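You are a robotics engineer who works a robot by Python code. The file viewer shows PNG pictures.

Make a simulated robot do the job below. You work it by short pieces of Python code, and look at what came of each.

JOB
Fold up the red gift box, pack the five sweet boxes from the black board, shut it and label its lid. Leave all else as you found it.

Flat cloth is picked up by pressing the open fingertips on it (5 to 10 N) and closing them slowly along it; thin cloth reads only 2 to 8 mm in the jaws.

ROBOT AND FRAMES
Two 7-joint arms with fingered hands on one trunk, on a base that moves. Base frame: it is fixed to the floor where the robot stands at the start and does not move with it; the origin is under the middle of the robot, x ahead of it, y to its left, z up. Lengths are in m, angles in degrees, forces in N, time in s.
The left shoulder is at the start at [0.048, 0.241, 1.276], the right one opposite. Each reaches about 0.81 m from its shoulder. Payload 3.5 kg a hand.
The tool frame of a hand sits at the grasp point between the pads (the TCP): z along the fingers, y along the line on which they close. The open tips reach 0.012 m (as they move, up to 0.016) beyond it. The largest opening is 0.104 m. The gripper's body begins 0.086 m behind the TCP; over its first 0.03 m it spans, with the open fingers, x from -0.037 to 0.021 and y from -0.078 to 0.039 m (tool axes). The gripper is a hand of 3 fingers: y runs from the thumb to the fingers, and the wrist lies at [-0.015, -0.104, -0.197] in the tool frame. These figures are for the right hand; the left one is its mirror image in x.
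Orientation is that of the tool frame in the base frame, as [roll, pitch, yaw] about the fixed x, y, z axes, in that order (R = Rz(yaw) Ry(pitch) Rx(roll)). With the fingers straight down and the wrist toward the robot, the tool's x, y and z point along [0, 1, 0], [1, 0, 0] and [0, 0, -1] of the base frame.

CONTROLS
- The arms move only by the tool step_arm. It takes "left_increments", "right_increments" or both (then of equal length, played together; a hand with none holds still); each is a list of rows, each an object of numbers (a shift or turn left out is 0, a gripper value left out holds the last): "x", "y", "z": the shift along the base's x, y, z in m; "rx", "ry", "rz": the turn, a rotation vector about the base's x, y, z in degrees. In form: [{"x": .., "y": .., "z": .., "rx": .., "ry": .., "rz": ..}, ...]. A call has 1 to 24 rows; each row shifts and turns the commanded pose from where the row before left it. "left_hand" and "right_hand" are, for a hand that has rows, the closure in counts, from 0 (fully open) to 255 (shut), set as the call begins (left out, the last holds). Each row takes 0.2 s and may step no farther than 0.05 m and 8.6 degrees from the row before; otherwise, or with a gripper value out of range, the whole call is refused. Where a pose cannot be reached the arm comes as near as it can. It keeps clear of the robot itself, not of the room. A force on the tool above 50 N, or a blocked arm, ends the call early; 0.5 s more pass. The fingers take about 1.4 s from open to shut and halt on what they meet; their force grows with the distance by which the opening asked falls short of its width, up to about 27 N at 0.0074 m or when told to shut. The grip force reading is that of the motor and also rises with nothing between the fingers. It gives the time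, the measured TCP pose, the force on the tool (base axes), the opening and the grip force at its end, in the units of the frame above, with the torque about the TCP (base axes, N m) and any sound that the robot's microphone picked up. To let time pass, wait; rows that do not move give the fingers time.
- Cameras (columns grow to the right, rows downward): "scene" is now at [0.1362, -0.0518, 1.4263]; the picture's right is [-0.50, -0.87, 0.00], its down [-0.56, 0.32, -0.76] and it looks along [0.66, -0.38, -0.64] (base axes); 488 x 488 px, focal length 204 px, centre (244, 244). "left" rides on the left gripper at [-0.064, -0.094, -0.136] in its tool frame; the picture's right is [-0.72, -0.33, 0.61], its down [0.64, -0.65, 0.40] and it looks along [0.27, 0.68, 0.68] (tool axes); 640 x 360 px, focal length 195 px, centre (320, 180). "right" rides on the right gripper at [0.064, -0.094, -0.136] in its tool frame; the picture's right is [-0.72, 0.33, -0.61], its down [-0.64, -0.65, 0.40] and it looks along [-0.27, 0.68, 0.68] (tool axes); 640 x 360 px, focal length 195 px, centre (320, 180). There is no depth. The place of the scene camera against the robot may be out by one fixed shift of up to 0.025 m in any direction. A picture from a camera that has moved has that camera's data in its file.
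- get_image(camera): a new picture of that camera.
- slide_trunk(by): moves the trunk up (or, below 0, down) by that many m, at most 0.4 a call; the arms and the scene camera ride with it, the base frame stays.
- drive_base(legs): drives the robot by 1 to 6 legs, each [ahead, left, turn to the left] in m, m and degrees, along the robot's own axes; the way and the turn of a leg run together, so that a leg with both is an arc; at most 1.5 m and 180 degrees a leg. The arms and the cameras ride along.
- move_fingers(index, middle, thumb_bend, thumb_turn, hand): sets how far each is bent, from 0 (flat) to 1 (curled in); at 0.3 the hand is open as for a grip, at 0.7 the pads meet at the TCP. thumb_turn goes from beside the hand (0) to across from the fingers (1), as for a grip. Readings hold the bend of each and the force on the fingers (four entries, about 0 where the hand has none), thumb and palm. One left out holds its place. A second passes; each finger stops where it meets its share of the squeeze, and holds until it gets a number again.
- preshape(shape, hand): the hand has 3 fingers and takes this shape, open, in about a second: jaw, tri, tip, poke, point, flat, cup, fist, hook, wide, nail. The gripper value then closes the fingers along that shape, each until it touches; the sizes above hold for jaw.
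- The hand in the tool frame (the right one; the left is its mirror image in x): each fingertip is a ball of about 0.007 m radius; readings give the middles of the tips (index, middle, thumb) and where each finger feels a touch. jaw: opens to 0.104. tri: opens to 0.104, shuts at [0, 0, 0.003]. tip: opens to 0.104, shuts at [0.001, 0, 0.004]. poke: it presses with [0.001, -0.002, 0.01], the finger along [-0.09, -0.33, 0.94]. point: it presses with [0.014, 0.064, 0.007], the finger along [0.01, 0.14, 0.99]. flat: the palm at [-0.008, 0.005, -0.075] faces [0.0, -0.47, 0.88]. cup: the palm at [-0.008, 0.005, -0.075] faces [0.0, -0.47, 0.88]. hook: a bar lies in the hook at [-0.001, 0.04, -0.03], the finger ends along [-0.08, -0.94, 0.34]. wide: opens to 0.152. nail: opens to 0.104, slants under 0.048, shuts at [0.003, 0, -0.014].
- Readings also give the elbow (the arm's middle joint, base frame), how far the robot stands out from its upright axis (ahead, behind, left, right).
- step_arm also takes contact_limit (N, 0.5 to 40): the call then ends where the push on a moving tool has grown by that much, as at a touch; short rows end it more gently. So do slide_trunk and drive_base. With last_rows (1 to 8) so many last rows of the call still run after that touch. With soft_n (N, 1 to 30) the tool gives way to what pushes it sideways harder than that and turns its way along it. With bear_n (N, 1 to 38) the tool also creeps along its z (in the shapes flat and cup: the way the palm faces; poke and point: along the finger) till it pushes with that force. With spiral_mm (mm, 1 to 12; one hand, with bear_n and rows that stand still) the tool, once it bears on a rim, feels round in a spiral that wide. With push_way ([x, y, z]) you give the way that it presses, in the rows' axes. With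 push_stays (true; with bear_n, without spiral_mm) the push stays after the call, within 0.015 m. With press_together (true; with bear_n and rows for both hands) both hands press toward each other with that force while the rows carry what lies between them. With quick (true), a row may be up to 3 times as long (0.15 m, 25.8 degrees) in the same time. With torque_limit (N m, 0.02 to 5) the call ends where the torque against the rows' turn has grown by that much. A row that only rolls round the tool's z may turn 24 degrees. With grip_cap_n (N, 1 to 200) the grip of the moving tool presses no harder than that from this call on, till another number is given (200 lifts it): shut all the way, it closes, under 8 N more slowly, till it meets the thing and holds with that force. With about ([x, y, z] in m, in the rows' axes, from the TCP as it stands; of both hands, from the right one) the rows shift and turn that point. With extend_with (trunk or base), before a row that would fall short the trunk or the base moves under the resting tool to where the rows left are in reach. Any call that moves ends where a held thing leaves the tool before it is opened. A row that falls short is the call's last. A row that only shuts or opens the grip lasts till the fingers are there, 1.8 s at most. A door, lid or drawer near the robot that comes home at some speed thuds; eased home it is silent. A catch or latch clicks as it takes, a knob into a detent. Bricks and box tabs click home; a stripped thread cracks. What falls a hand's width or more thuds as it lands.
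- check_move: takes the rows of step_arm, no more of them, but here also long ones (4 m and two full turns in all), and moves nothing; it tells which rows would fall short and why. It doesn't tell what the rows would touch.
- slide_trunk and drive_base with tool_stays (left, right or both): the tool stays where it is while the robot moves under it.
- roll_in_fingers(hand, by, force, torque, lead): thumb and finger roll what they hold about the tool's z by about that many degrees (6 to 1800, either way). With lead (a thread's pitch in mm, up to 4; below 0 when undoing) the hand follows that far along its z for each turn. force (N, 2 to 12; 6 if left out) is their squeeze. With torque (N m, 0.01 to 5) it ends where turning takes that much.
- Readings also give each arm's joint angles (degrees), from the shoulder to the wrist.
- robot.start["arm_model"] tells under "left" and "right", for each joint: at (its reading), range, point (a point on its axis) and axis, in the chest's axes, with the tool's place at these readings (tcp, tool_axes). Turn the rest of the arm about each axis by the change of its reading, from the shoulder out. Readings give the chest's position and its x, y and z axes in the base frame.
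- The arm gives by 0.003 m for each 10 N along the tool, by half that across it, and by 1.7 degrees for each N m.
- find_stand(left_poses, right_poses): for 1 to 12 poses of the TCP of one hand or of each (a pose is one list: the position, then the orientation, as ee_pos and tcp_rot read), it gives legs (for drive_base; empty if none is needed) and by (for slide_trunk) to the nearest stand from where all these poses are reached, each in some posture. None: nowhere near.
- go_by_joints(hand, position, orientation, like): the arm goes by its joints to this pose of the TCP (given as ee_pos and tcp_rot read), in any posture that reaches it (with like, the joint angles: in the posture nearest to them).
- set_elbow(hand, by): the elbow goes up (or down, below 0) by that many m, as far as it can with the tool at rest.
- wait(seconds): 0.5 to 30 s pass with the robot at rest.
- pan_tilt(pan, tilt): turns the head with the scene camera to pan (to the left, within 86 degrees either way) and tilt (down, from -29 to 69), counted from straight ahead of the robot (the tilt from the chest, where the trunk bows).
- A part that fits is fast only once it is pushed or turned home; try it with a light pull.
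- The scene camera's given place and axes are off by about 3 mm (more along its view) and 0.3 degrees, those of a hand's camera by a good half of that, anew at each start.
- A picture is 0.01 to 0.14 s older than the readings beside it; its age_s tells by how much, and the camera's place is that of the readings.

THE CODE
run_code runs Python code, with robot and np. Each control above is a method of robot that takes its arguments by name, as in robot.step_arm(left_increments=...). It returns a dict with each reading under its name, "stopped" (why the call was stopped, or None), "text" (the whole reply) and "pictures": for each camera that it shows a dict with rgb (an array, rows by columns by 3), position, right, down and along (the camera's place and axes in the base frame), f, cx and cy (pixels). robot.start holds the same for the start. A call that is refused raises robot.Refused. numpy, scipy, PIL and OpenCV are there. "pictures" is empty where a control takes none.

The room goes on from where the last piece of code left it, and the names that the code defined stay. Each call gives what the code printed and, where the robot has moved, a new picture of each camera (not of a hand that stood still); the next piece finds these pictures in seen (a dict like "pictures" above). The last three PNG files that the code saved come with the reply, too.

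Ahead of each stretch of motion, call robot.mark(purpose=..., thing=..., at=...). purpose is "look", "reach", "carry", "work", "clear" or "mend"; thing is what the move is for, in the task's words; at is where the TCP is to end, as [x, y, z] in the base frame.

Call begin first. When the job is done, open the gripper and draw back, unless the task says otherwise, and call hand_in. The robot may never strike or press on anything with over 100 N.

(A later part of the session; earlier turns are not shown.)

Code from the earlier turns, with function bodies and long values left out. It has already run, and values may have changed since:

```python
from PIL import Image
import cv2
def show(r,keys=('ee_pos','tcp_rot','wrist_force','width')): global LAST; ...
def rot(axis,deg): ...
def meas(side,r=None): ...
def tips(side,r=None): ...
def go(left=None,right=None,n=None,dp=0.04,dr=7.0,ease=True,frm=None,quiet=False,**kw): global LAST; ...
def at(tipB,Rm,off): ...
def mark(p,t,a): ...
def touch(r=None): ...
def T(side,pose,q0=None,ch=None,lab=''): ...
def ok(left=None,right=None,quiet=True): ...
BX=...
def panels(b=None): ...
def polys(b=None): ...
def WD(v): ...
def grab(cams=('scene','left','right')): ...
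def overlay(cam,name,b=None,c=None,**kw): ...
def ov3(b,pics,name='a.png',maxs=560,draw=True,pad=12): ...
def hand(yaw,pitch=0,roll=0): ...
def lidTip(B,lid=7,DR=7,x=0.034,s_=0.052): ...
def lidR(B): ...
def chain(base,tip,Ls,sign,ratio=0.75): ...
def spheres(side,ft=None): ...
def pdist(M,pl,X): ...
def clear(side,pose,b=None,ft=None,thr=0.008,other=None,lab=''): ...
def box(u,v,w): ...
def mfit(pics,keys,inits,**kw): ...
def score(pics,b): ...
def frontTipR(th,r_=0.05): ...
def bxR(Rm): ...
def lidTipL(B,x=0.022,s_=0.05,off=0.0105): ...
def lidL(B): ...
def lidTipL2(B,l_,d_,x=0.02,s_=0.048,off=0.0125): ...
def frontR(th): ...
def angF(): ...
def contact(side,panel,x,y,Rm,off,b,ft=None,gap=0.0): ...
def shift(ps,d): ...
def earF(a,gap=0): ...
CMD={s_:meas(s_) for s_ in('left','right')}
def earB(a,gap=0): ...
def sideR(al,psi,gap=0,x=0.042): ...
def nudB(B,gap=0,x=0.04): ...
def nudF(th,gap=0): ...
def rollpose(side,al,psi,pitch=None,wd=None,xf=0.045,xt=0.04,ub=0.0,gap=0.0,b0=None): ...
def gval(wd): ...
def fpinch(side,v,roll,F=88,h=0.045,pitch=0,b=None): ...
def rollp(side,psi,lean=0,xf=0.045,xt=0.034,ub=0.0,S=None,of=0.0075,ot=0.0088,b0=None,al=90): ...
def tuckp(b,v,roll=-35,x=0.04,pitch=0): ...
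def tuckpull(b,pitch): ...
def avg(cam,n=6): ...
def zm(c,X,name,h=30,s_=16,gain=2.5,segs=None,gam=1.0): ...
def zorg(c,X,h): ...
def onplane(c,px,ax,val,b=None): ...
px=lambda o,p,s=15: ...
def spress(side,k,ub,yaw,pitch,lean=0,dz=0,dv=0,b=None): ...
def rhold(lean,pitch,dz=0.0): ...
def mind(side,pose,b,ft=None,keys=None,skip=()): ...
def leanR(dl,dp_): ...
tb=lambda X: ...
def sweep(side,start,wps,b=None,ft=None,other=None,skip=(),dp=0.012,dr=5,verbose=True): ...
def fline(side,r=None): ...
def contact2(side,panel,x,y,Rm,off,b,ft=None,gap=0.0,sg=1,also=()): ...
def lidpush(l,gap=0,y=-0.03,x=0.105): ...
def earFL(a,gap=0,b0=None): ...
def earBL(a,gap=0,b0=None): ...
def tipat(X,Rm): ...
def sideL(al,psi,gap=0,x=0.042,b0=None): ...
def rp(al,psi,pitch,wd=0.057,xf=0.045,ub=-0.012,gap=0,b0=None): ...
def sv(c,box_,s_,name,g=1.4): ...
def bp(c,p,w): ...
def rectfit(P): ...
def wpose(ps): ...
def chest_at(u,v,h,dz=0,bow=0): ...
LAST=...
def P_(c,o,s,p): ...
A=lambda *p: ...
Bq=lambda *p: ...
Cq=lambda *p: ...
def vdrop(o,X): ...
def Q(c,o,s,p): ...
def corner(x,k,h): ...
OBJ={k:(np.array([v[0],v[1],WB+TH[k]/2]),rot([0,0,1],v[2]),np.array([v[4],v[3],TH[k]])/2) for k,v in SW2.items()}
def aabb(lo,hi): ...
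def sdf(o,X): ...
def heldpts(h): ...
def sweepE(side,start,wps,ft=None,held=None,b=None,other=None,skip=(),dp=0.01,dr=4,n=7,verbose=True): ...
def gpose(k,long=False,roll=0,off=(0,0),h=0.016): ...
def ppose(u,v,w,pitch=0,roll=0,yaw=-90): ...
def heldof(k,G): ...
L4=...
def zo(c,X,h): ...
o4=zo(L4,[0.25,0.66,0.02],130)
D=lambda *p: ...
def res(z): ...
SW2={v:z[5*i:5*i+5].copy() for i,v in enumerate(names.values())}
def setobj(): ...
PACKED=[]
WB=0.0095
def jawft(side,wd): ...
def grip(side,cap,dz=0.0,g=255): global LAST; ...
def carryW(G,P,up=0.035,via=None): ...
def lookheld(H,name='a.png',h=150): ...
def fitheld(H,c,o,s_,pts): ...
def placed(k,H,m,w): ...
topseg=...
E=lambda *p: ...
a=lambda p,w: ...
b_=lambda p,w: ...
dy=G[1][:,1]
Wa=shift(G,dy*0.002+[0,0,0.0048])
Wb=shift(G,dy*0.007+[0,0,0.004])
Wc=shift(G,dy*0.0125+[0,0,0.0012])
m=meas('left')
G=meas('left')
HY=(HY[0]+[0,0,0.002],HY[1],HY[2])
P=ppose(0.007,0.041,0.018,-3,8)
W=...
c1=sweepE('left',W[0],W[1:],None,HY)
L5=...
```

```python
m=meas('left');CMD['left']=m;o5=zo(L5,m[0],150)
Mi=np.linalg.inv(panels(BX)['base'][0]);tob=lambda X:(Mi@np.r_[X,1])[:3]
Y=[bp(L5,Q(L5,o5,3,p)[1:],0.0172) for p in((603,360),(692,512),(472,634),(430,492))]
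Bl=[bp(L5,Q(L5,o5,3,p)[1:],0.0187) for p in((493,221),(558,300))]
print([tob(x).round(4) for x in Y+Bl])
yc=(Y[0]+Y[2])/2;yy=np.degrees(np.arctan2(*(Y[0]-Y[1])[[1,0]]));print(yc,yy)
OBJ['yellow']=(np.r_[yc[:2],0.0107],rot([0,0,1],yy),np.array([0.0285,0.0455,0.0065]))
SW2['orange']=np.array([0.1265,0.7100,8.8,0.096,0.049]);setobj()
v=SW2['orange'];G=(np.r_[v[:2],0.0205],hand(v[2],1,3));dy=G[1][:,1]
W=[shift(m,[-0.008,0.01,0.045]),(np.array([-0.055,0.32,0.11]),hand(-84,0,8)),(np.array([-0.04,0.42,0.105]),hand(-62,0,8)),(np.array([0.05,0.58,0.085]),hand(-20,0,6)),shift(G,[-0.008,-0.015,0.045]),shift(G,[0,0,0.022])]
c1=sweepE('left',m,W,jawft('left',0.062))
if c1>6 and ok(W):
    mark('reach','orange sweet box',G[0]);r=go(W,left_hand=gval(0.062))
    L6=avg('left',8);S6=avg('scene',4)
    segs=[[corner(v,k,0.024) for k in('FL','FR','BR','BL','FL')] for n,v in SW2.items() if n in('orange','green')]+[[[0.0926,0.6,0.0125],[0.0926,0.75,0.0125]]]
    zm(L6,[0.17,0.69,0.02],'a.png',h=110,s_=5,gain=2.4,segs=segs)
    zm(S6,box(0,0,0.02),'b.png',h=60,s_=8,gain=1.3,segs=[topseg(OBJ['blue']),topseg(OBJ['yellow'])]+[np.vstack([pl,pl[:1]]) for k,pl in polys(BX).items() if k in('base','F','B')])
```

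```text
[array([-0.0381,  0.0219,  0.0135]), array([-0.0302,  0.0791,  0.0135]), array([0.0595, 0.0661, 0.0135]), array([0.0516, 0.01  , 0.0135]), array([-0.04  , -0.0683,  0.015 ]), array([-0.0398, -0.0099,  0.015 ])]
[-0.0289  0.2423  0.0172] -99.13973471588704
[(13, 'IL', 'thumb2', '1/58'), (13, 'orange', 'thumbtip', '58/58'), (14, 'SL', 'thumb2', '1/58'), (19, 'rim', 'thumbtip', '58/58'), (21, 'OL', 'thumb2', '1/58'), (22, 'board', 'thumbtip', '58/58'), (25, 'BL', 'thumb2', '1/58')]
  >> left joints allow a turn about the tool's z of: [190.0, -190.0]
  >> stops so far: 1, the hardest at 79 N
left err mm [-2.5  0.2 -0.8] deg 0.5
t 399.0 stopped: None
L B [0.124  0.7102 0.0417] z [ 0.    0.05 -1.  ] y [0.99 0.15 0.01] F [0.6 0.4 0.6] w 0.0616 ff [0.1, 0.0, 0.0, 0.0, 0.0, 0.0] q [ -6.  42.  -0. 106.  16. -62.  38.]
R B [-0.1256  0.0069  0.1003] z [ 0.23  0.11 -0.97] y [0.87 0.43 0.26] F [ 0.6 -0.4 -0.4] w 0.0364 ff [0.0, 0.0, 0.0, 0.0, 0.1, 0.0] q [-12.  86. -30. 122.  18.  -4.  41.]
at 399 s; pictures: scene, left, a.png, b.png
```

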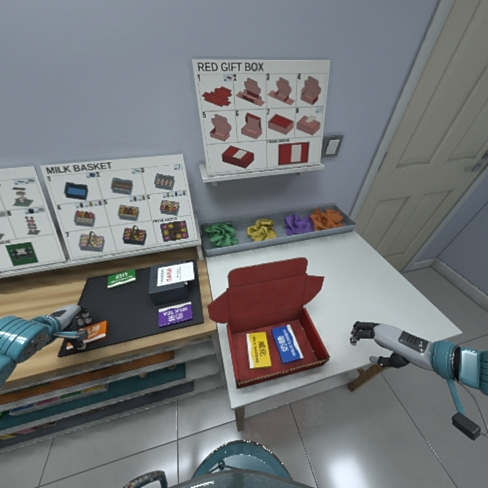

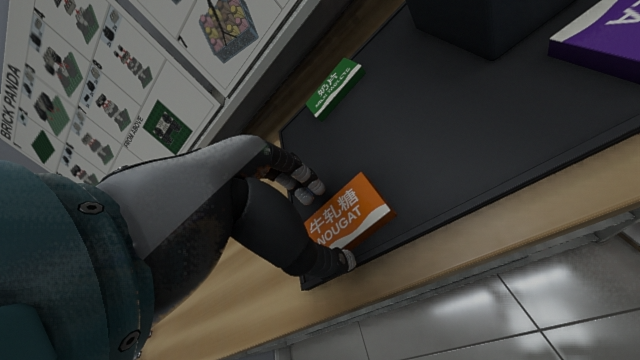

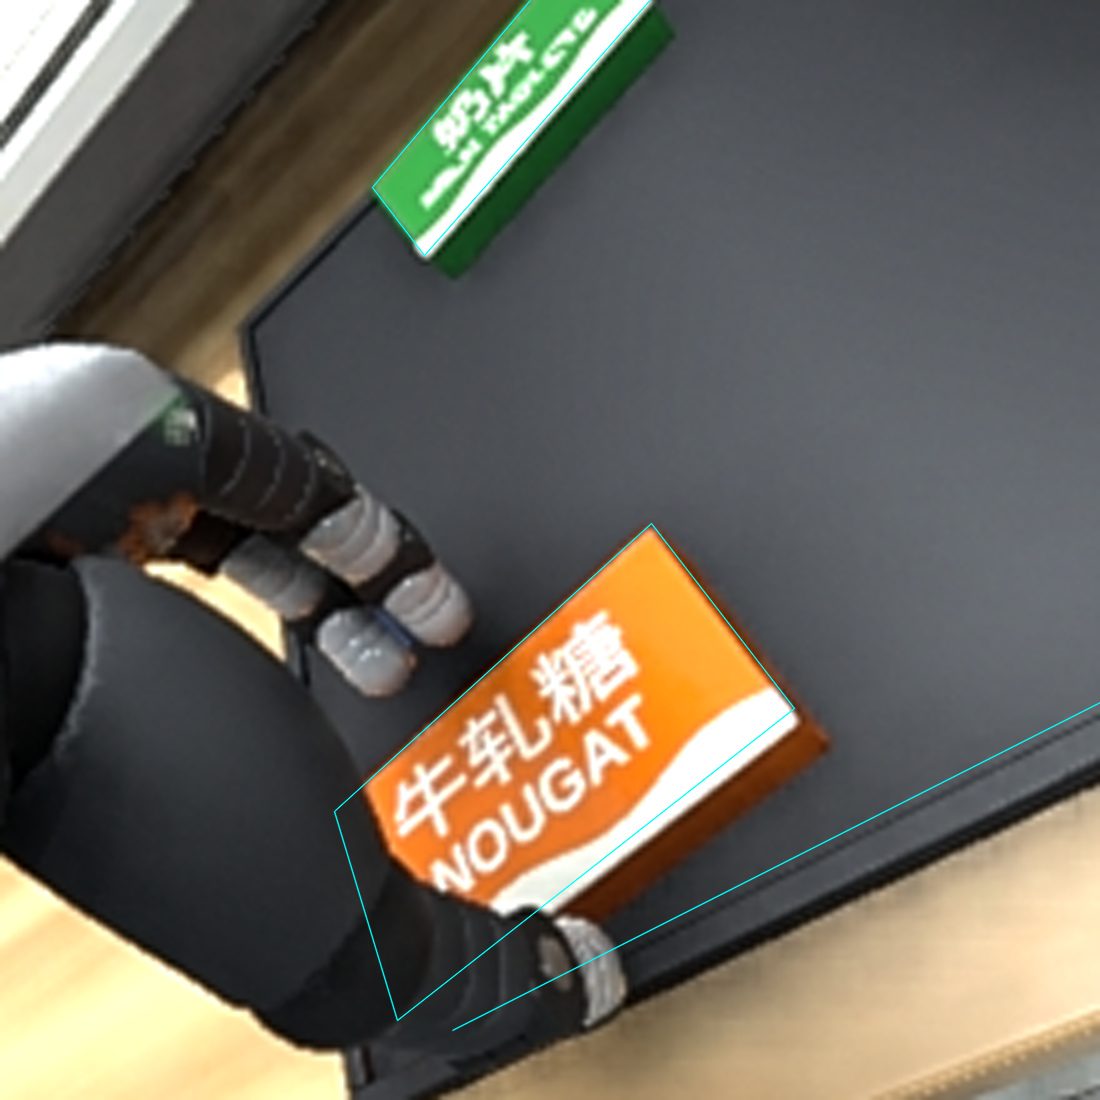

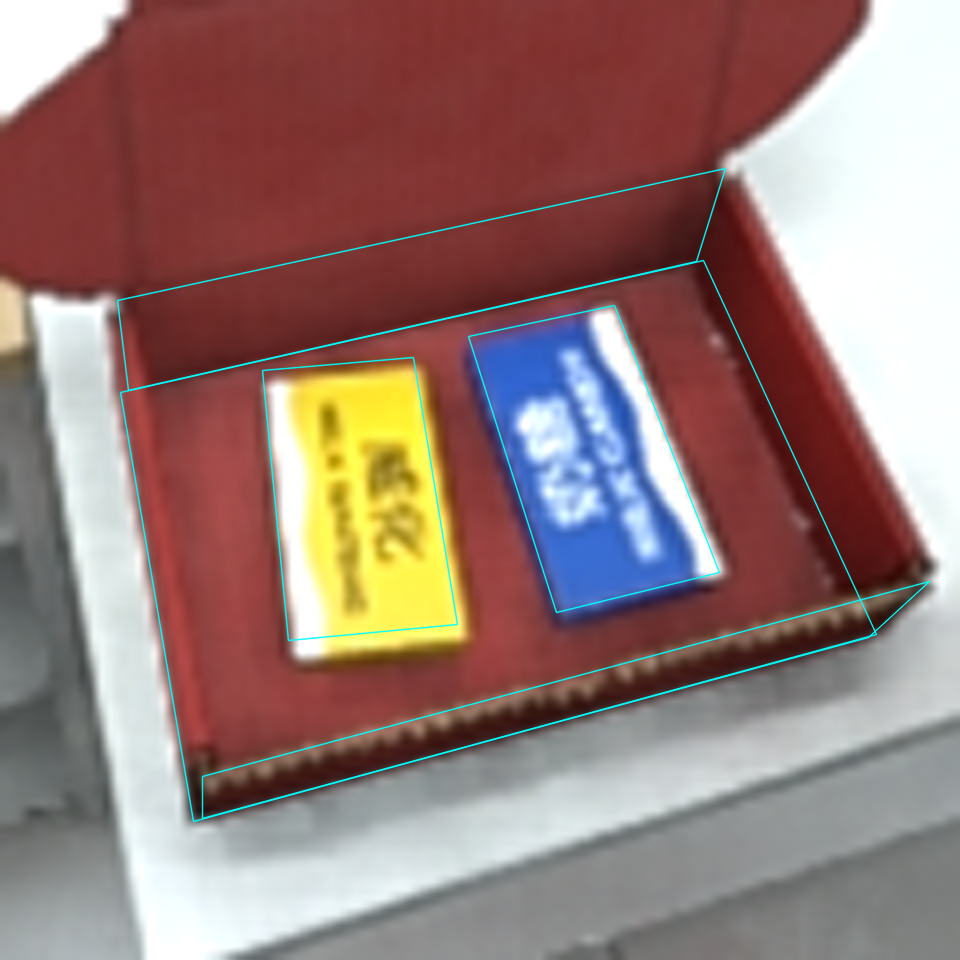

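```python
G=(np.array([0.1255,0.7100,0.0]),hand(8.8,1,3));dy=rot([0,0,1],8.8)@[1,0,0]
r=go([shift(G,dy*0.001+[0,0,0.033]),shift(G,dy*0.003+[0,0,0.0275]),shift(G,dy*0.009+[0,0,0.0268]),shift(G,dy*0.016+[0,0,0.0255])],dp=0.007,ease=False,quiet=True);print(meas('left')[0]);touch()
r=go([shift(G,dy*0.016+[0,0,0.016])],dp=0.003,ease=False,contact_limit=3.0,quiet=True);print(meas('left')[0],tips('left').round(4));touch()
if meas('left')[0][2]<0.0232:
    r=grip('left',4.5,-0.0005);show(r);touch();print(LAST['left_fingertips'])
    G=meas('left');La=avg('left',4)
    mark('carry','orange sweet box',box(0.007,-0.04,0.032))
    r=go([shift(G,[0,0,0.022])],dp=0.008,ease=False);touch();print(LAST['left_fingertips']);Lb=avg('left',4)
    bx_=(290,150,410,270);Image.fromarray(np.hstack([cv2.resize(np.clip(c['rgb'][bx_[1]:bx_[3],bx_[0]:bx_[2]]*2.4,0,255).astype(np.uint8),None,fx=6,fy=6,interpolation=cv2.INTER_CUBIC) for c in(La,Lb)])).save('a.png')
```

```text
>> left joints allow a turn about the tool's z of: [130.0, -160.0]
  >> stops so far: 1, the hardest at 79 N
[0.1408 0.7137 0.0246]
['left_touch: [-, -, [0.0006, -0.0331, 0.004]]']
  >> left joints allow a turn about the tool's z of: [130.0, -150.0]
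  >> stops so far: 1, the hardest at 79 N
  >> stopped in row 4 (left hand): the force on the tool changed by as much as was asked; the commanded pose now lies on the row's line, as far along as the tool got
[0.1394 0.7123 0.0215] [[0.1774 0.7123 0.0174]
 [0.1752 0.7287 0.0182]
 [0.1014 0.7064 0.0181]]
['left_touch: [-, -, [-0.0029, -0.0397, 0.0086]]']
  >> left joints allow a turn about the tool's z of: [130.0, -150.0]
  >> stops so far: 1, the hardest at 79 N
t 403.2 stopped: None
L B [0.1408 0.7112 0.0233] z [ 0.    0.05 -1.  ] y [0.99 0.15 0.01] F [1.  0.6 2.1] w 0.0458 ff [2.3, 1.1, 0.0, 0.1, 1.2, 0.1] q [ -1.  40.  -3.  99.  16. -59.  36.]
R B [-0.1254  0.0069  0.1002] z [ 0.23  0.11 -0.97] y [0.87 0.43 0.26] F [-0.  -0.4  0.1] w 0.0364 ff [0.0, 0.0, 0.1, 0.0, 0.1, 0.1] q [-12.  86. -30. 122.  18.  -4.  41.]
['left_touch: [[-0.0084, 0.0238, 0.0098], [0.0106, 0.0171, 0.0042], [-0.0008, -0.0356, 0.0054]]']
[[-0.0057, 0.0228, 0.0035], [0.0117, 0.0226, 0.0037], [0.0004, -0.0399, 0.0029]]
  >> left joints allow a turn about the tool's z of: [150.0, -170.0]
  >> stops so far: 1, the hardest at 79 N
left err mm [ 0.5 -0.2  0.6] deg 0.0
t 404.5 stopped: None
L B [0.1413 0.711  0.0459] z [ 0.    0.05 -1.  ] y [0.99 0.15 0.01] F [-0.2 -0.1 -0.2] w 0.0438 ff [3.3, 1.8, 0.0, 0.0, 5.2, 0.0] q [ -2.  42.  -2. 103.  17. -63.  37.]
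R B [-0.1254  0.007   0.1003] z [ 0.23  0.11 -0.97] y [0.87 0.43 0.26] F [ 0.5 -0.3  0. ] w 0.0364 ff [0.1, 0.0, 0.0, 0.0, 0.0, 0.1] q [-12.  86. -30. 122.  18.  -4.  41.]
['left_touch: [[-0.006, 0.0182, 0.0041], [0.0114, 0.0177, 0.0043], [-0.0002, -0.032, 0.0037]]']
[[-0.0057, 0.0228, 0.0035], [0.0111, 0.0244, 0.0045], [-0.0001, -0.0387, 0.0026]]
at 404 s; pictures: scene, left, a.png
```

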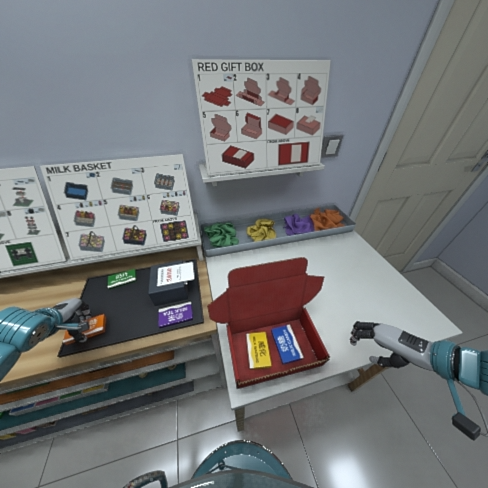

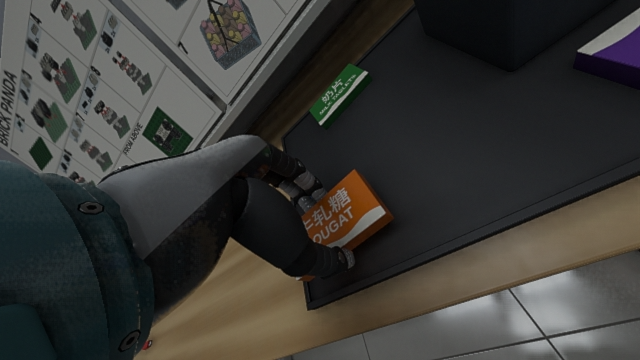

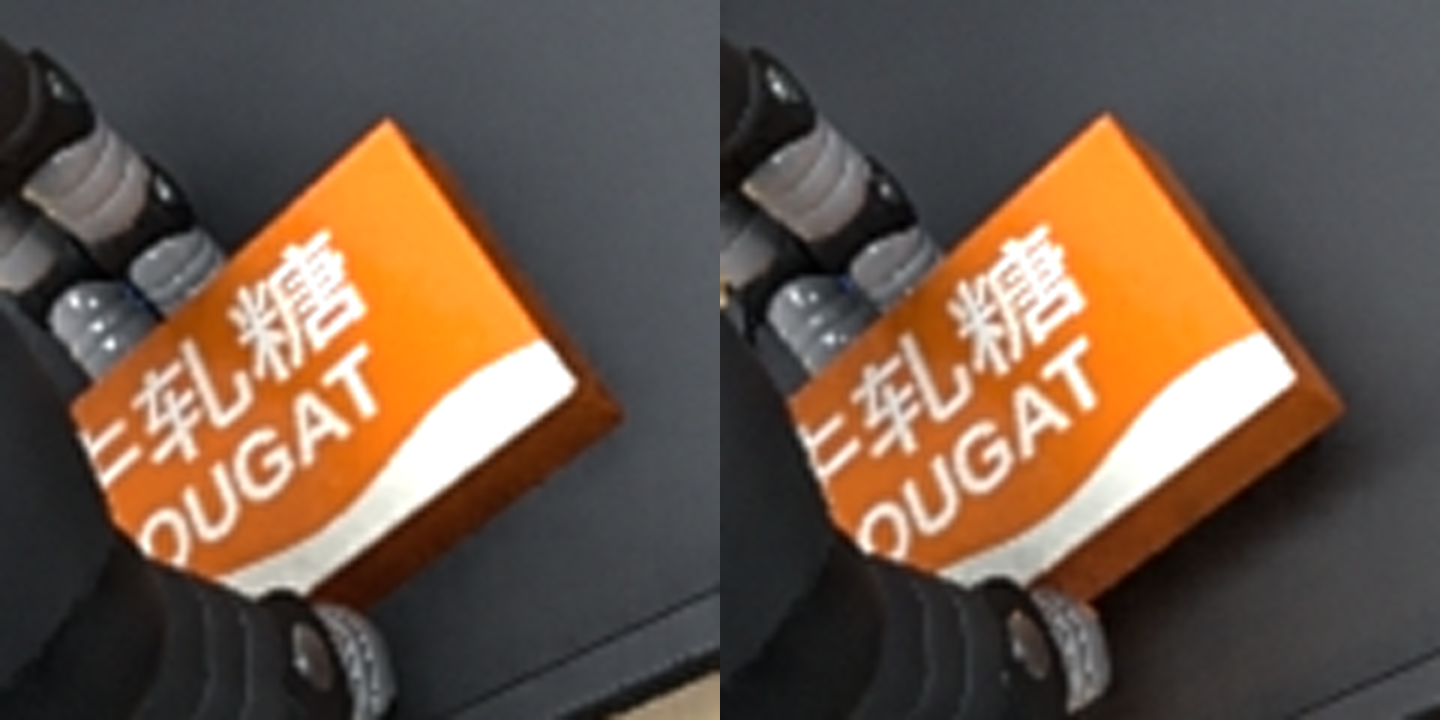

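```python
OBJ['orange']=(np.r_[(G[0]+G[1]@[0,-0.007,0])[:2],WB+0.0072],rot([0,0,1],8.8),OBJ['orange'][2]);HO=heldof('orange',G);PACKED.append('orange');del OBJ['orange']
def cmp2(La,Lb,name='a.png',bx_=(290,140,420,290),s_=5):
    Image.fromarray(np.hstack([cv2.resize(np.clip(c['rgb'][bx_[1]:bx_[3],bx_[0]:bx_[2]]*2.4,0,255).astype(np.uint8),None,fx=s_,fy=s_,interpolation=cv2.INTER_CUBIC) for c in(La,Lb)])).save(name)
W=[(np.array([0.105,0.56,0.075]),hand(-32,0,5))]
if sweepE('left',meas('left'),W,None,HO)>8 and ok(W):
    r=go(W);touch();print(LAST['left_fingertips']);Lc=avg('left',4);cmp2(Lb,Lc)
```

```text
[(22, 'rim', 'held', '1/17'), (23, 'board', 'held', '1/17'), (29, 'shelf', 'held', '1/17'), (36, 'block', 'middle1', '17/17'), (37, 'purple', 'held', '16/17'), (59, 'label', 'middle1', '17/17'), (112, 'green', 'index2', '1/17')]
  >> left joints allow a turn about the tool's z of: [200.0, -130.0]
  >> stops so far: 1, the hardest at 79 N
left err mm [ 1.5 -0.3 -0.3] deg 0.4
t 406.4 stopped: None
L B [0.1065 0.5597 0.0747] z [ 0.05  0.08 -1.  ] y [ 0.85 -0.53  0.01] F [-0.5  0.3 -0.2] w 0.0437 ff [3.2, 1.7, 0.1, 0.1, 5.1, 0.0] q [  7.  45. -19. 115.  30. -61.  14.]
R B [-0.1254  0.007   0.1002] z [ 0.23  0.11 -0.97] y [0.87 0.43 0.26] F [ 0.1 -0.4 -0.1] w 0.0364 ff [0.0, 0.1, 0.0, 0.0, 0.1, 0.0] q [-12.  86. -30. 122.  18.  -4.  41.]
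['left_touch: [[-0.0064, 0.0177, 0.0038], [0.0111, 0.0178, 0.0034], [0.0002, -0.0311, 0.0029]]']
[[-0.0057, 0.0228, 0.0035], [0.0111, 0.0244, 0.0045], [-0.0001, -0.0387, 0.0026]]
at 406 s; pictures: scene, left, a.png
```

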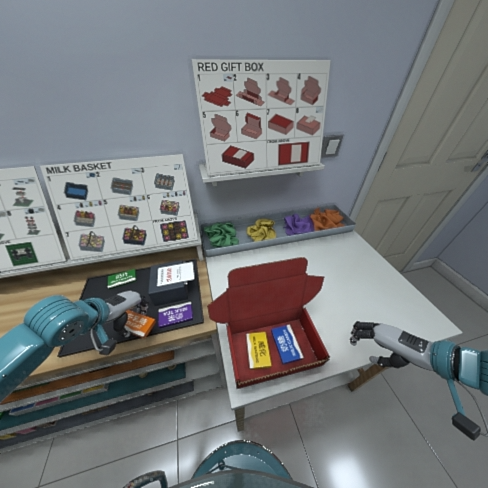

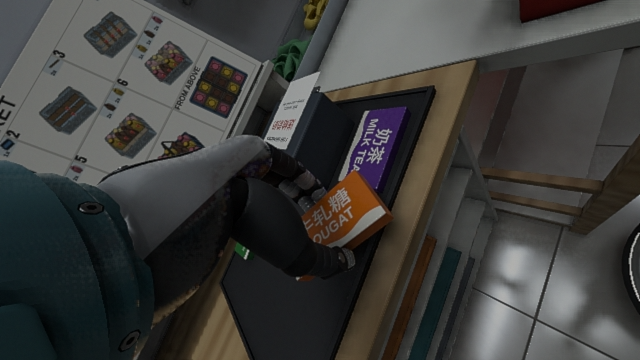

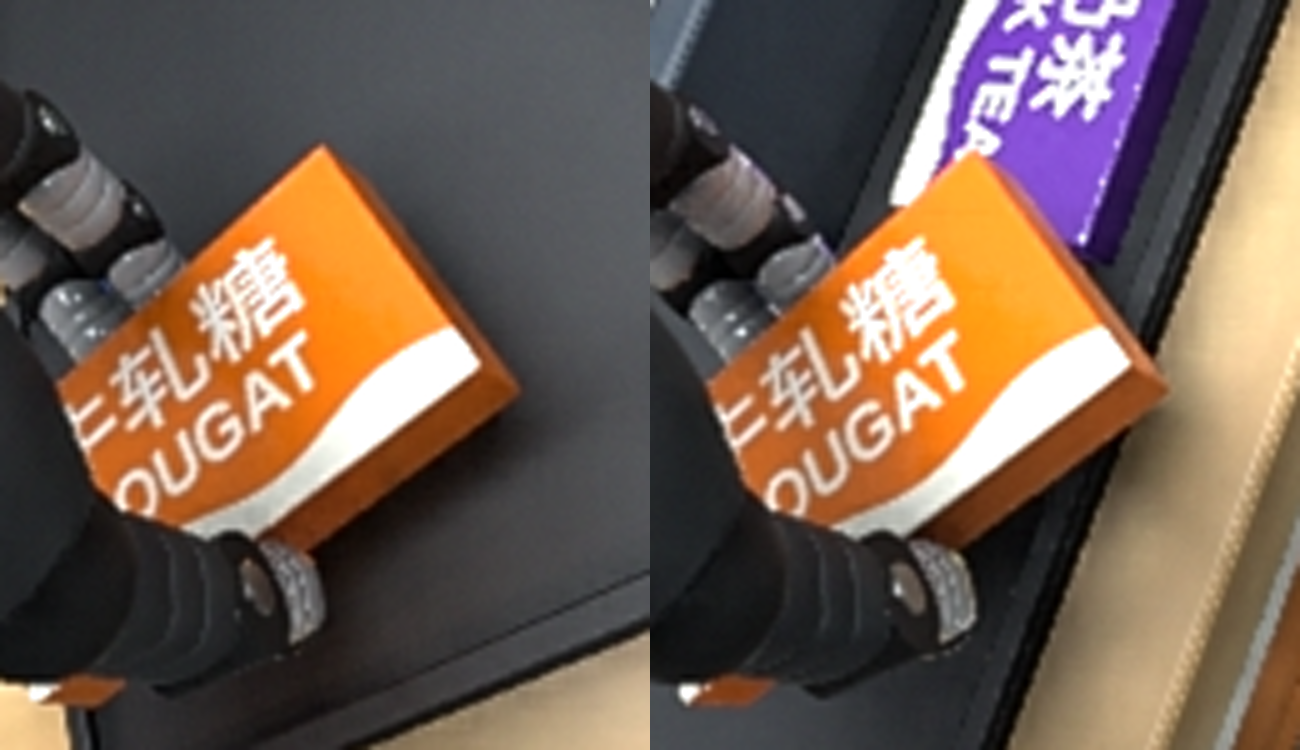

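```python
def place_pose(H,u,v,wtop,pitch,roll,yaw):
    Rm=bxR(hand(yaw,pitch,roll));c=box(u,v,0);p=c-Rm@H[0];p[2]=0
    p[2]=wtop-(heldpts(H)@Rm.T)[:,2].min();return (p,Rm)
P=place_pose(HO,0.008,0.042,0.0172,-2,6,-93)
W=[(np.array([0.02,0.49,0.105]),hand(-60,0,7)),(np.array([-0.055,0.39,0.108]),hand(-85,0,8)),(np.array([-0.055,0.29,0.108]),P[1]),(np.r_[P[0][:2]+[-0.008,0.002],0.095],P[1]),shift(P,[0,0,0.03]),shift(P,[0,0,0.006])]
print(P[0])
c1=sweepE('left',meas('left'),W,None,HO,skip=('yellow',));c2=sweepE('left',W[-1],[shift(P,[0,0,-0.003])],jawft('left',0.056),HO,skip=('base','table','yellow'))
if c1>7 and ok(W):
    r=go(W);touch()
    if not r['stopped']:
        r=go([shift(P,[0,0,-0.009])],dp=0.003,ease=False,contact_limit=2.0);touch()
    L5=lookheld(HO)
```

```text
[-0.0325  0.2331  0.0344]
[(12, 'B', 'held', '47/47'), (15, 'lid', 'held', '45/47'), (16, 'SL', 'held', '37/47'), (17, 'IL', 'thumb1', '47/47'), (18, 'OL', 'held', '31/47'), (18, 'base', 'held', '47/47'), (21, 'F', 'held', '37/47')]
[(7, 'blue', 'indextip', '2/2'), (12, 'B', 'held', '2/2'), (18, 'IL', 'thumb1', '2/2'), (19, 'DL', 'wrist', '2/2'), (19, 'SL', 'thumb1', '2/2'), (25, 'BL', 'thumb2', '2/2'), (27, 'FL', 'thumb1', '2/2')]
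  >> left joints allow a turn about the tool's z of: [100.0, -50.0]
  >> stops so far: 1, the hardest at 79 N
left err mm [-1.   1.3 -1.9] deg 0.5
t 409.7 stopped: None
L B [-0.0335  0.2344  0.0385] z [ 0.1   0.02 -0.99] y [-0.07 -1.   -0.03] F [ 0.6 -0.4 -1.2] w 0.0437 ff [3.2, 1.9, 0.0, 0.1, 5.0, 0.0] q [ 32.  10. -58.  94.  37. -65. -24.]
R B [-0.1255  0.007   0.1003] z [ 0.23  0.11 -0.97] y [0.87 0.43 0.26] F [-0.2  0.4 -0.5] w 0.0364 ff [0.1, 0.1, 0.1, 0.0, 0.0, 0.0] q [-12.  86. -30. 122.  18.  -4.  41.]
['left_touch: [[-0.0057, 0.0175, 0.0039], [0.0105, 0.0185, 0.0035], [0.0006, -0.0323, 0.0026]]']
  >> left joints allow a turn about the tool's z of: [100.0, -50.0]
  >> stops so far: 1, the hardest at 79 N
  >> stopped in row 5 (left hand): the force on the tool changed by as much as was asked; the commanded pose now lies on the row's line, as far along as the tool got
left err mm [0.7 0.9 7.7] deg 0.7
t 411.1 stopped: stopped in row 5 (left hand): the force on the tool changed by as much as was asked; the commanded pose now lies on the row's line, as far along as the tool got
L B [-0.0318  0.234   0.0331] z [ 0.1   0.02 -0.99] y [-0.07 -1.   -0.03] F [ 0.2 -0.  -0.2] w 0.0428 ff [3.0, 2.1, 0.0, 0.0, 5.1, 0.0] q [ 32.  10. -58.  93.  37. -64. -25.]
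R B [-0.1255  0.007   0.1002] z [ 0.23  0.11 -0.97] y [0.87 0.43 0.26] F [0.  0.4 0.3] w 0.0364 ff [0.1, 0.0, 0.0, 0.1, 0.0, 0.0] q [-12.  86. -30. 122.  18.  -4.  41.]
['left_touch: [[-0.0061, 0.018, 0.0042], [0.0114, 0.0185, 0.0045], [0.0005, -0.032, 0.0028]]']
at 411 s; pictures: scene, left, a.png
```

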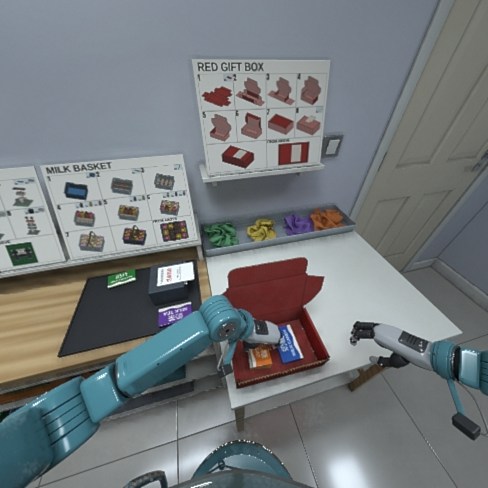

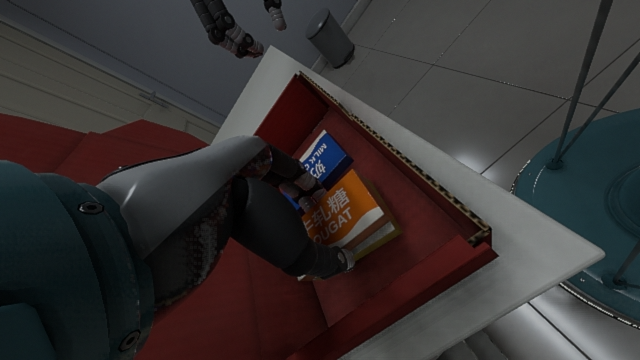

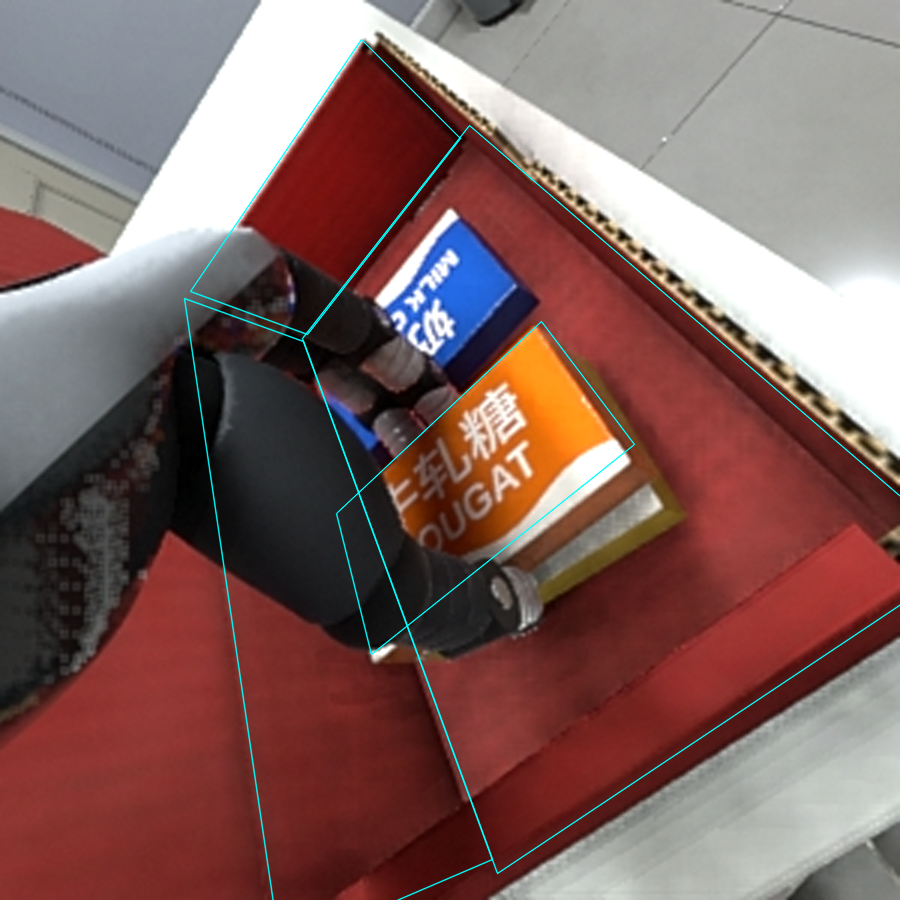

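```python
sv(L4,(310,60,500,180),7,'a.png',2.8)
for p in((800,66),(950,18),(800,56),(285,228),(292,234),(380,205)): print(p,bp(L4,Q(L4,o4,4,p)[1:],0.013).round(4))
fth=[[-0.006,0.059,0.003],[0.011,0.059,0.004],[-0.04,0.057,-0.0464]]
for pi in(15,20,25,30):
    Hk=at([0.363,0.658,0.019],hand(9,pi,0),[0.0025,0.059,0.0035]);print(pi,Hk[0]);sweepE('left',shift(Hk,[-0.005,0,0.02]),[Hk,shift(Hk,[-0.07,0,0])],fth,skip=('green',));T('left',Hk)
```

```text
(800, 66) [0.3599 0.6084 0.013 ]
(950, 18) [0.3595 0.5823 0.013 ]
(800, 56) [0.3627 0.6085 0.013 ]
(285, 228) [0.3639 0.7805 0.013 ]
(292, 234) [0.3599 0.7755 0.013 ]
(380, 205) [0.3599 0.7319 0.013 ]
15 [0.3062 0.6465 0.0071]
[(2, 'board', 'middletip', '4/11'), (3, 'ledge', 'middle0', '1/11'), (8, 'shelf', 'middletip', '4/11'), (22, 'block', 'cam', '4/11'), (24, 'poster', 'middle0', '1/11'), (39, 'label', 'cam', '3/11'), (84, 'purple', 'cam', '6/11')]
 [ 29.  20.  -6.  58.  -3. -35.  31.] e 0.0 0.0 margin 43 elbow [-0.12  0.67  0.23] wrist [0.16 0.62 0.17]
20 [0.3074 0.6467 0.0021]
[(2, 'board', 'middletip', '4/11'), (6, 'ledge', 'thumbtip', '1/11'), (8, 'shelf', 'middletip', '4/11'), (11, 'block', 'cam', '3/11'), (29, 'poster', 'middle0', '1/11'), (35, 'label', 'cam', '3/11'), (66, 'rim', 'cam', '11/11')]
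 [ 27.  17.  -0.  58. -11. -28.  32.] e 0.0 0.0 margin 40 elbow [-0.13  0.65  0.22] wrist [0.14 0.62 0.15]
25 [ 0.3091  0.6469 -0.0028]
[(2, 'board', 'middletip', '4/11'), (6, 'block', 'cam', '3/11'), (8, 'shelf', 'middletip', '4/11'), (9, 'ledge', 'thumbtip', '1/11'), (33, 'poster', 'thumbtip', '1/11'), (35, 'label', 'cam', '3/11'), (48, 'rim', 'cam', '11/11')]
 [ 26.  12.   8.  56. -19. -19.  30.] e 0.0 0.0 margin 35 elbow [-0.14  0.63  0.21] wrist [0.13 0.62 0.13]
30 [ 0.3112  0.6473 -0.0075]
[(2, 'board', 'middletip', '4/11'), (8, 'block', 'cam', '3/11'), (8, 'shelf', 'middletip', '4/11'), (13, 'ledge', 'thumbtip', '1/11'), (29, 'rim', 'cam', '11/11'), (37, 'poster', 'thumbtip', '1/11'), (38, 'label', 'cam', '3/11')]
 [ 27.   6.  20.  52. -23.  -9.  22.] e 0.0 0.0 margin 29 elbow [-0.14  0.61  0.21] wrist [0.12 0.62 0.11]
at 411 s; pictures: a.png
```

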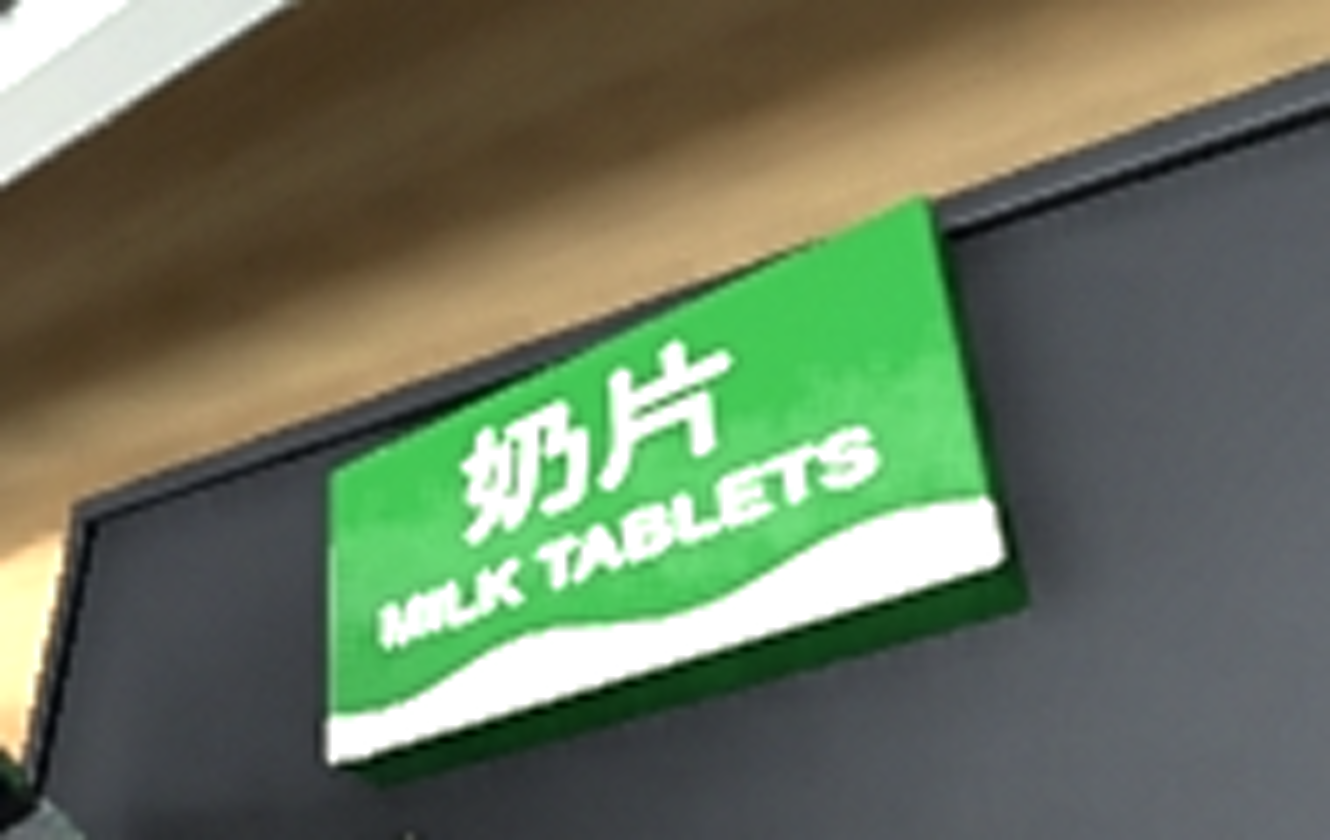

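```python
m=meas('left');CMD['left']=m;placed('orange',HO,m,0.0172)
OBJ['rimB']=aabb([0.36,0.376,0.005],[0.366,0.785,0.013])
Hk=at([0.3635,0.658,0.0225],hand(-2,24,0),[0.0025,0.059,0.0035])
W1=[shift(m,[0,0.003,0.03]),shift(m,[-0.008,0.008,0.07])]
W2=[(np.array([-0.055,0.32,0.11]),hand(-84,0,8)),(np.array([-0.04,0.42,0.108]),hand(-62,0,8)),(np.array([0.07,0.57,0.10]),hand(-22,4,4)),(np.array([0.17,0.645,0.085]),hand(-6,10,0)),(np.array([0.235,0.655,0.065]),hand(-2,14,0))]
W3=[shift(Hk,[-0.035,0,0.022]),shift(Hk,[-0.003,0,0.014]),shift(Hk,[0,0,0.005])]
c1=sweepE('left',shift(m,[0,0.003,0.001]),W1,jawft('left',0.064),skip=('base','table','orange','yellow'));c2=sweepE('left',W1[-1],W2,jawft('left',0.064));c3=sweepE('left',W2[-1],W3,fth);sweepE('left',W3[-1],[Hk,shift(Hk,[-0.06,0,-0.003])],fth,skip=('green',))
if c1>0 and c2>6 and ok(W1+W2+W3):
    mark('clear','orange sweet box',W1[-1][0]);r=go([shift(m,[0,0.003,0.001])],left_hand=gval(0.064),n=3,quiet=True);print(LAST['left_fingertips']);touch()
    r=go(W1,dp=0.03,quiet=True)
    mark('reach','green sweet box',Hk[0]);r=go(W2,quiet=True)
    r=robot.move_fingers(index=0.3,middle=0.3,thumb_bend=0.0,thumb_turn=0.0,hand='left');show(r);print(LAST['left_fingertips'])
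    L6=avg('left',8);S6=avg('scene',4)
    segs=[[corner(v,k,0.0235) for k in('FL','FR','BR','BL','FL')] for n,v in SW2.items() if n in('green',)]+[[[0.35,0.55,0.1],[0.35,0.75,0.1]],[[0.36,0.55,0.013],[0.36,0.75,0.013]]]
    zm(L6,[0.32,0.65,0.05],'a.png',h=110,s_=5,gain=2.4,segs=segs)
    zm(S6,box(0,0,0.02),'b.png',h=60,s_=8,gain=1.3,segs=[topseg(OBJ['blue']),topseg(OBJ['orange'])]+[np.vstack([pl,pl[:1]]) for k,pl in polys(BX).items() if k in('base','F','B')])
```

```text
orange at [-0.031   0.2412  0.0268] -93.4
[(8, 'blue', 'indextip', '1/9'), (12, 'IL', 'thumb1', '1/9'), (13, 'SL', 'thumb1', '1/9'), (18, 'BL', 'thumb2', '1/9'), (18, 'DL', 'wrist', '1/9'), (21, 'OL', 'thumb1', '1/9'), (22, 'FL', 'thumb2', '1/9')]
[(22, 'SL', 'thumbtip', '4/58'), (23, 'IL', 'thumbtip', '4/58'), (24, 'OL', 'thumbtip', '5/58'), (26, 'DL', 'middle1', '20/58'), (34, 'FL', 'thumbtip', '5/58'), (35, 'board', 'thumbtip', '58/58'), (38, 'BL', 'middletip', '13/58')]
[(5, 'green', 'indextip', '11/11'), (7, 'rimB', 'middletip', '11/11'), (10, 'board', 'middletip', '11/11'), (10, 'ledge', 'middle0', '10/11'), (17, 'shelf', 'middletip', '11/11'), (32, 'poster', 'middle0', '10/11'), (48, 'block', 'cam', '11/11')]
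[(2, 'board', 'middletip', '8/8'), (2, 'rimB', 'middletip', '2/8'), (9, 'shelf', 'middletip', '8/8'), (14, 'ledge', 'middle0', '1/8'), (38, 'poster', 'middle0', '1/8'), (48, 'block', 'cam', '1/8'), (51, 'rim', 'cam', '8/8')]
  >> left joints allow a turn about the tool's z of: [100.0, -50.0]
  >> stops so far: 1, the hardest at 79 N
[[-0.0066, 0.039, 0.0053], [0.0111, 0.0376, 0.0041], [0.0003, -0.0451, 0.003]]
[]
  >> left joints allow a turn about the tool's z of: [150.0, -70.0]
  >> stops so far: 1, the hardest at 79 N
  >> left joints allow a turn about the tool's z of: [30.0, -150.0]
  >> stops so far: 1, the hardest at 79 N
t 418.7 stopped: None
L B [0.2335 0.652  0.0644] z [ 0.24 -0.01 -0.97] y [ 0.97 -0.04  0.24] F [-0.3  0.2 -0.2] w 0.0816 ff [0.1, 0.1, 0.0, 0.1, 0.1, 0.0] q [ 12.  39. -11.  91.  17. -45.  30.]
R B [-0.1255  0.007   0.1002] z [ 0.23  0.11 -0.97] y [0.87 0.43 0.26] F [ 0.2 -0.3 -0.2] w 0.0364 ff [0.1, 0.0, 0.0, 0.0, 0.0, 0.1] q [-12.  86. -30. 122.  18.  -4.  41.]
[[-0.005, 0.0392, 0.0043], [0.0108, 0.0515, 0.0033], [-0.0055, -0.0573, 0.002]]
at 419 s; pictures: scene, left, a.png, b.png
```

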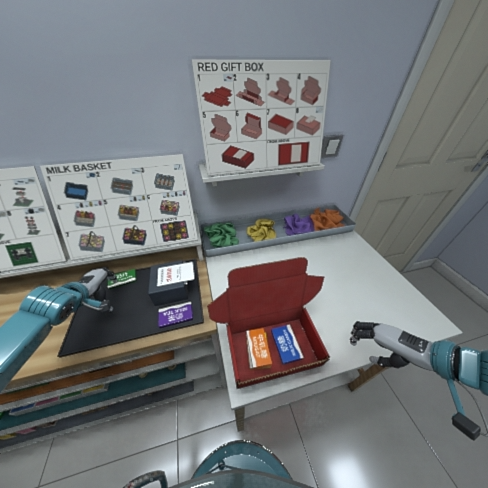

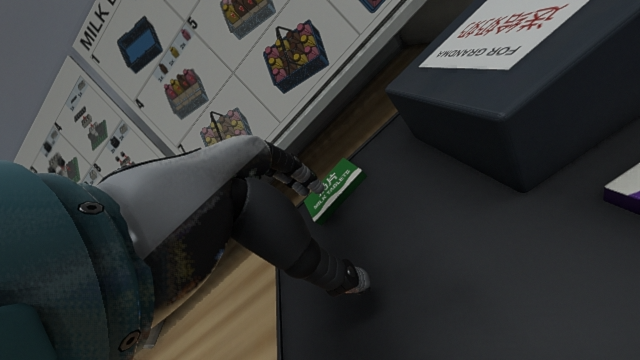

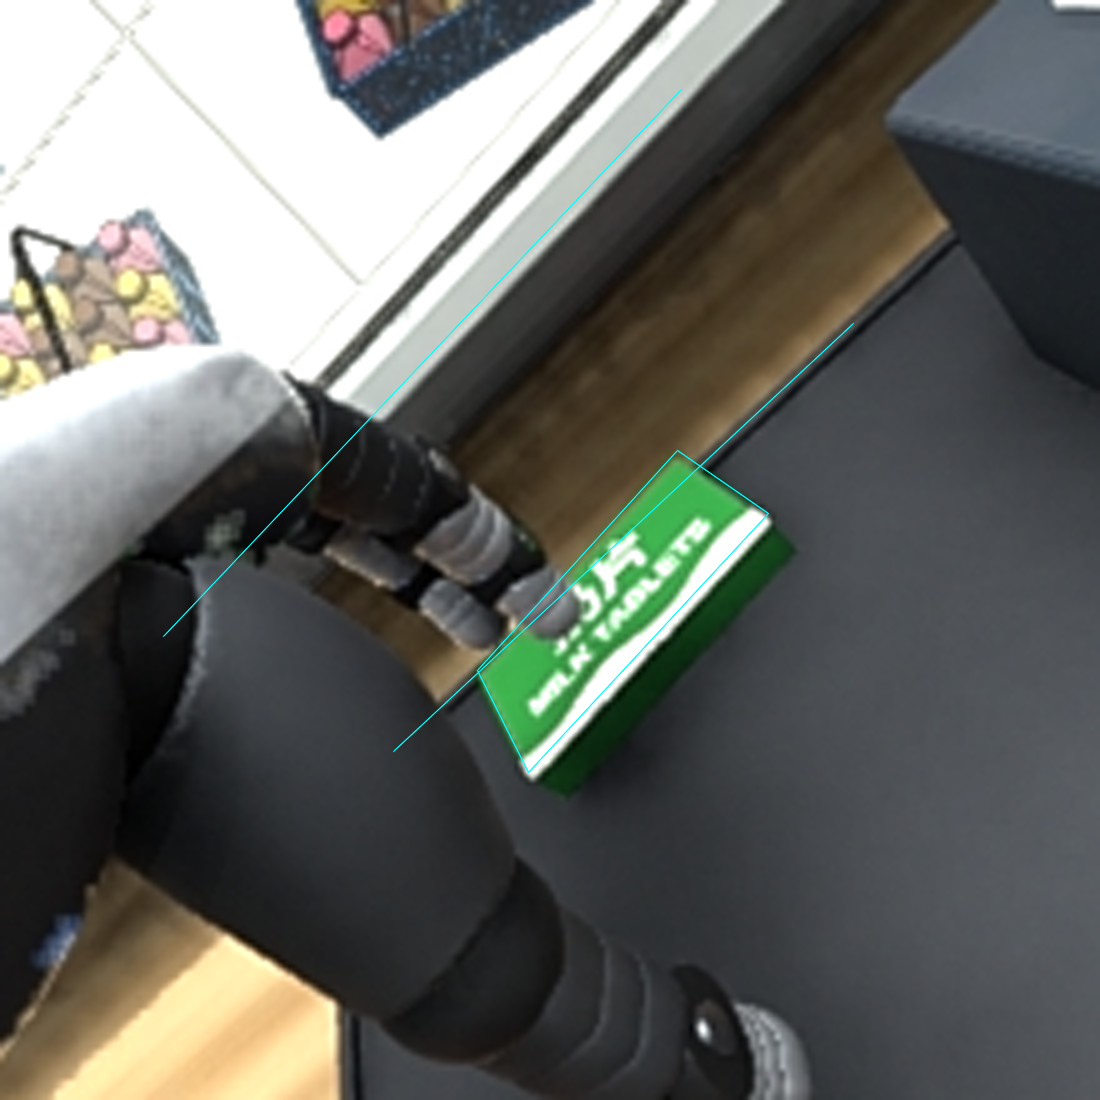

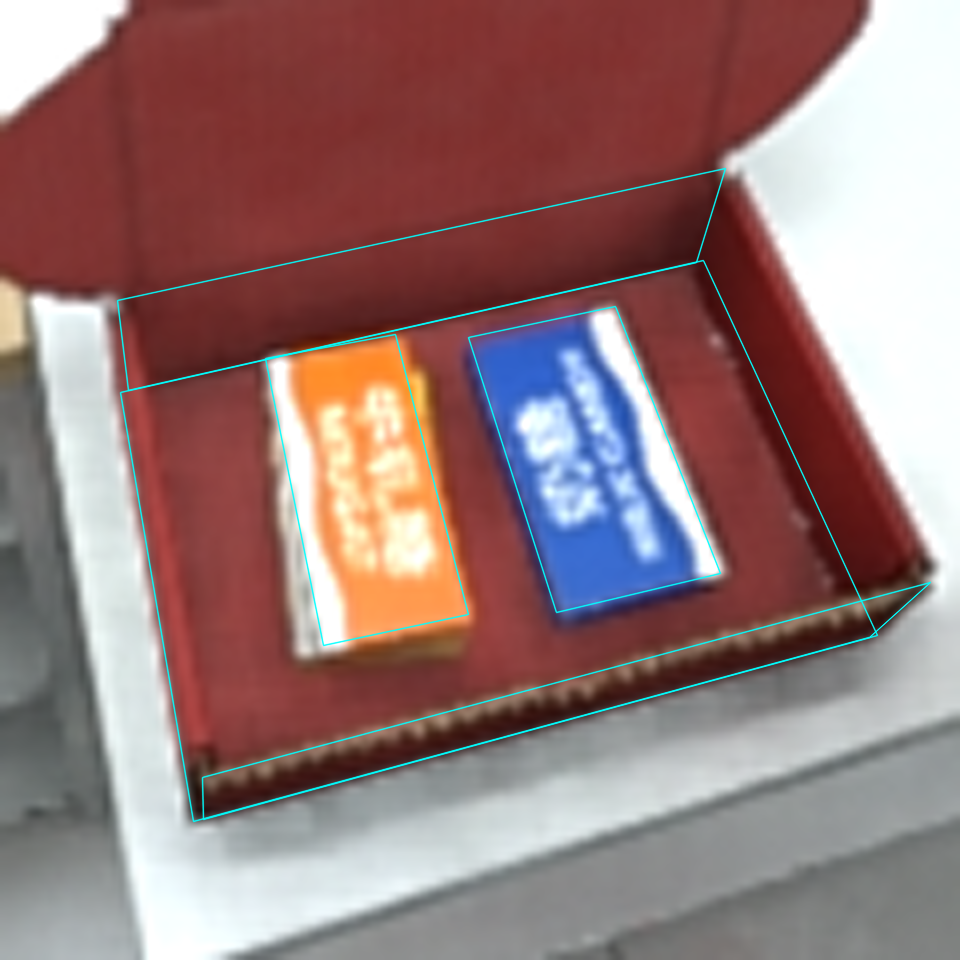

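```python
print(LAST['text'])
r=robot.get_image(camera='left');print([l for l in r['text'].split('\n') if 'left_' in l][:14])
```

```text
time_s: 418.7
left_ee_pos: [0.727, 0.3111, 0.8624]
left_tcp_rot: [166.2, 0.0, 93.5]
left_wrist_force: [-0.3, 0.2, -0.2]
left_mean force: [0.03, -0.15, 0.17]
left_wrist_torque: [-0.03, -0.04, -0.01]
left_width: 0.0816
left_finger_force: 0.0
left_shape: fingers
left_bend: [0.45, 0.36, 0.38, 0.96]
left_finger forces: [0.1, 0.1, 0.0, 0.1, 0.1, 0.0]
left_fingertips: [[-0.005, 0.0392, 0.0043], [0.0108, 0.0515, 0.0033], [-0.0055, -0.0573, 0.002]]
left_joint angles: [12.4, 39.0, -11.3, 90.9, 16.8, -44.9, 30.1]
left_elbow: [0.3063, 0.3827, 1.0442]
right_ee_pos: [0.4368, -0.3676, 0.8982]
right_tcp_rot: [165.1, 0.0, 122.1]
right_wrist_force: [0.2, -0.3, -0.2]
right_mean force: [-0.01, 0.07, 0.08]
right_wrist_torque: [0.03, 0.01, -0.04]
right_width: 0.0364
right_finger_force: 0.1
right_shape: jaw
right_bend: [0.57, 0.57, 0.56, 1.0]
right_finger forces: [0.1, 0.0, 0.0, 0.0, 0.0, 0.1]
right_fingertips: [[0.0057, 0.0258, 0.0043], [-0.0105, 0.0245, 0.0046], [0.0004, -0.0266, 0.0029]]
right_joint angles: [-11.8, 86.1, -30.1, 122.2, 18.4, -3.8, 41.0]
right_elbow: [0.1256, -0.5675, 1.2362]
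trunk travel left (down, up): [-0.372, 0.382]
robot x, y, heading: [0.1333, -0.0253, -8.1]
stands out: [0.599, 0.24, 0.495, 0.607]
chest position: [0.1663, -0.027, 1.2774]
chest axes: [[0.9873, -0.1387, -0.0771], [0.1391, 0.9903, 0.0], [0.0763, -0.0107, 0.997]]
head pan, tilt: [-0.1, 42.1]
stops so far: 1, the hardest at 79 N
[]
at 419 s; pictures: none, as the robot has not moved
```

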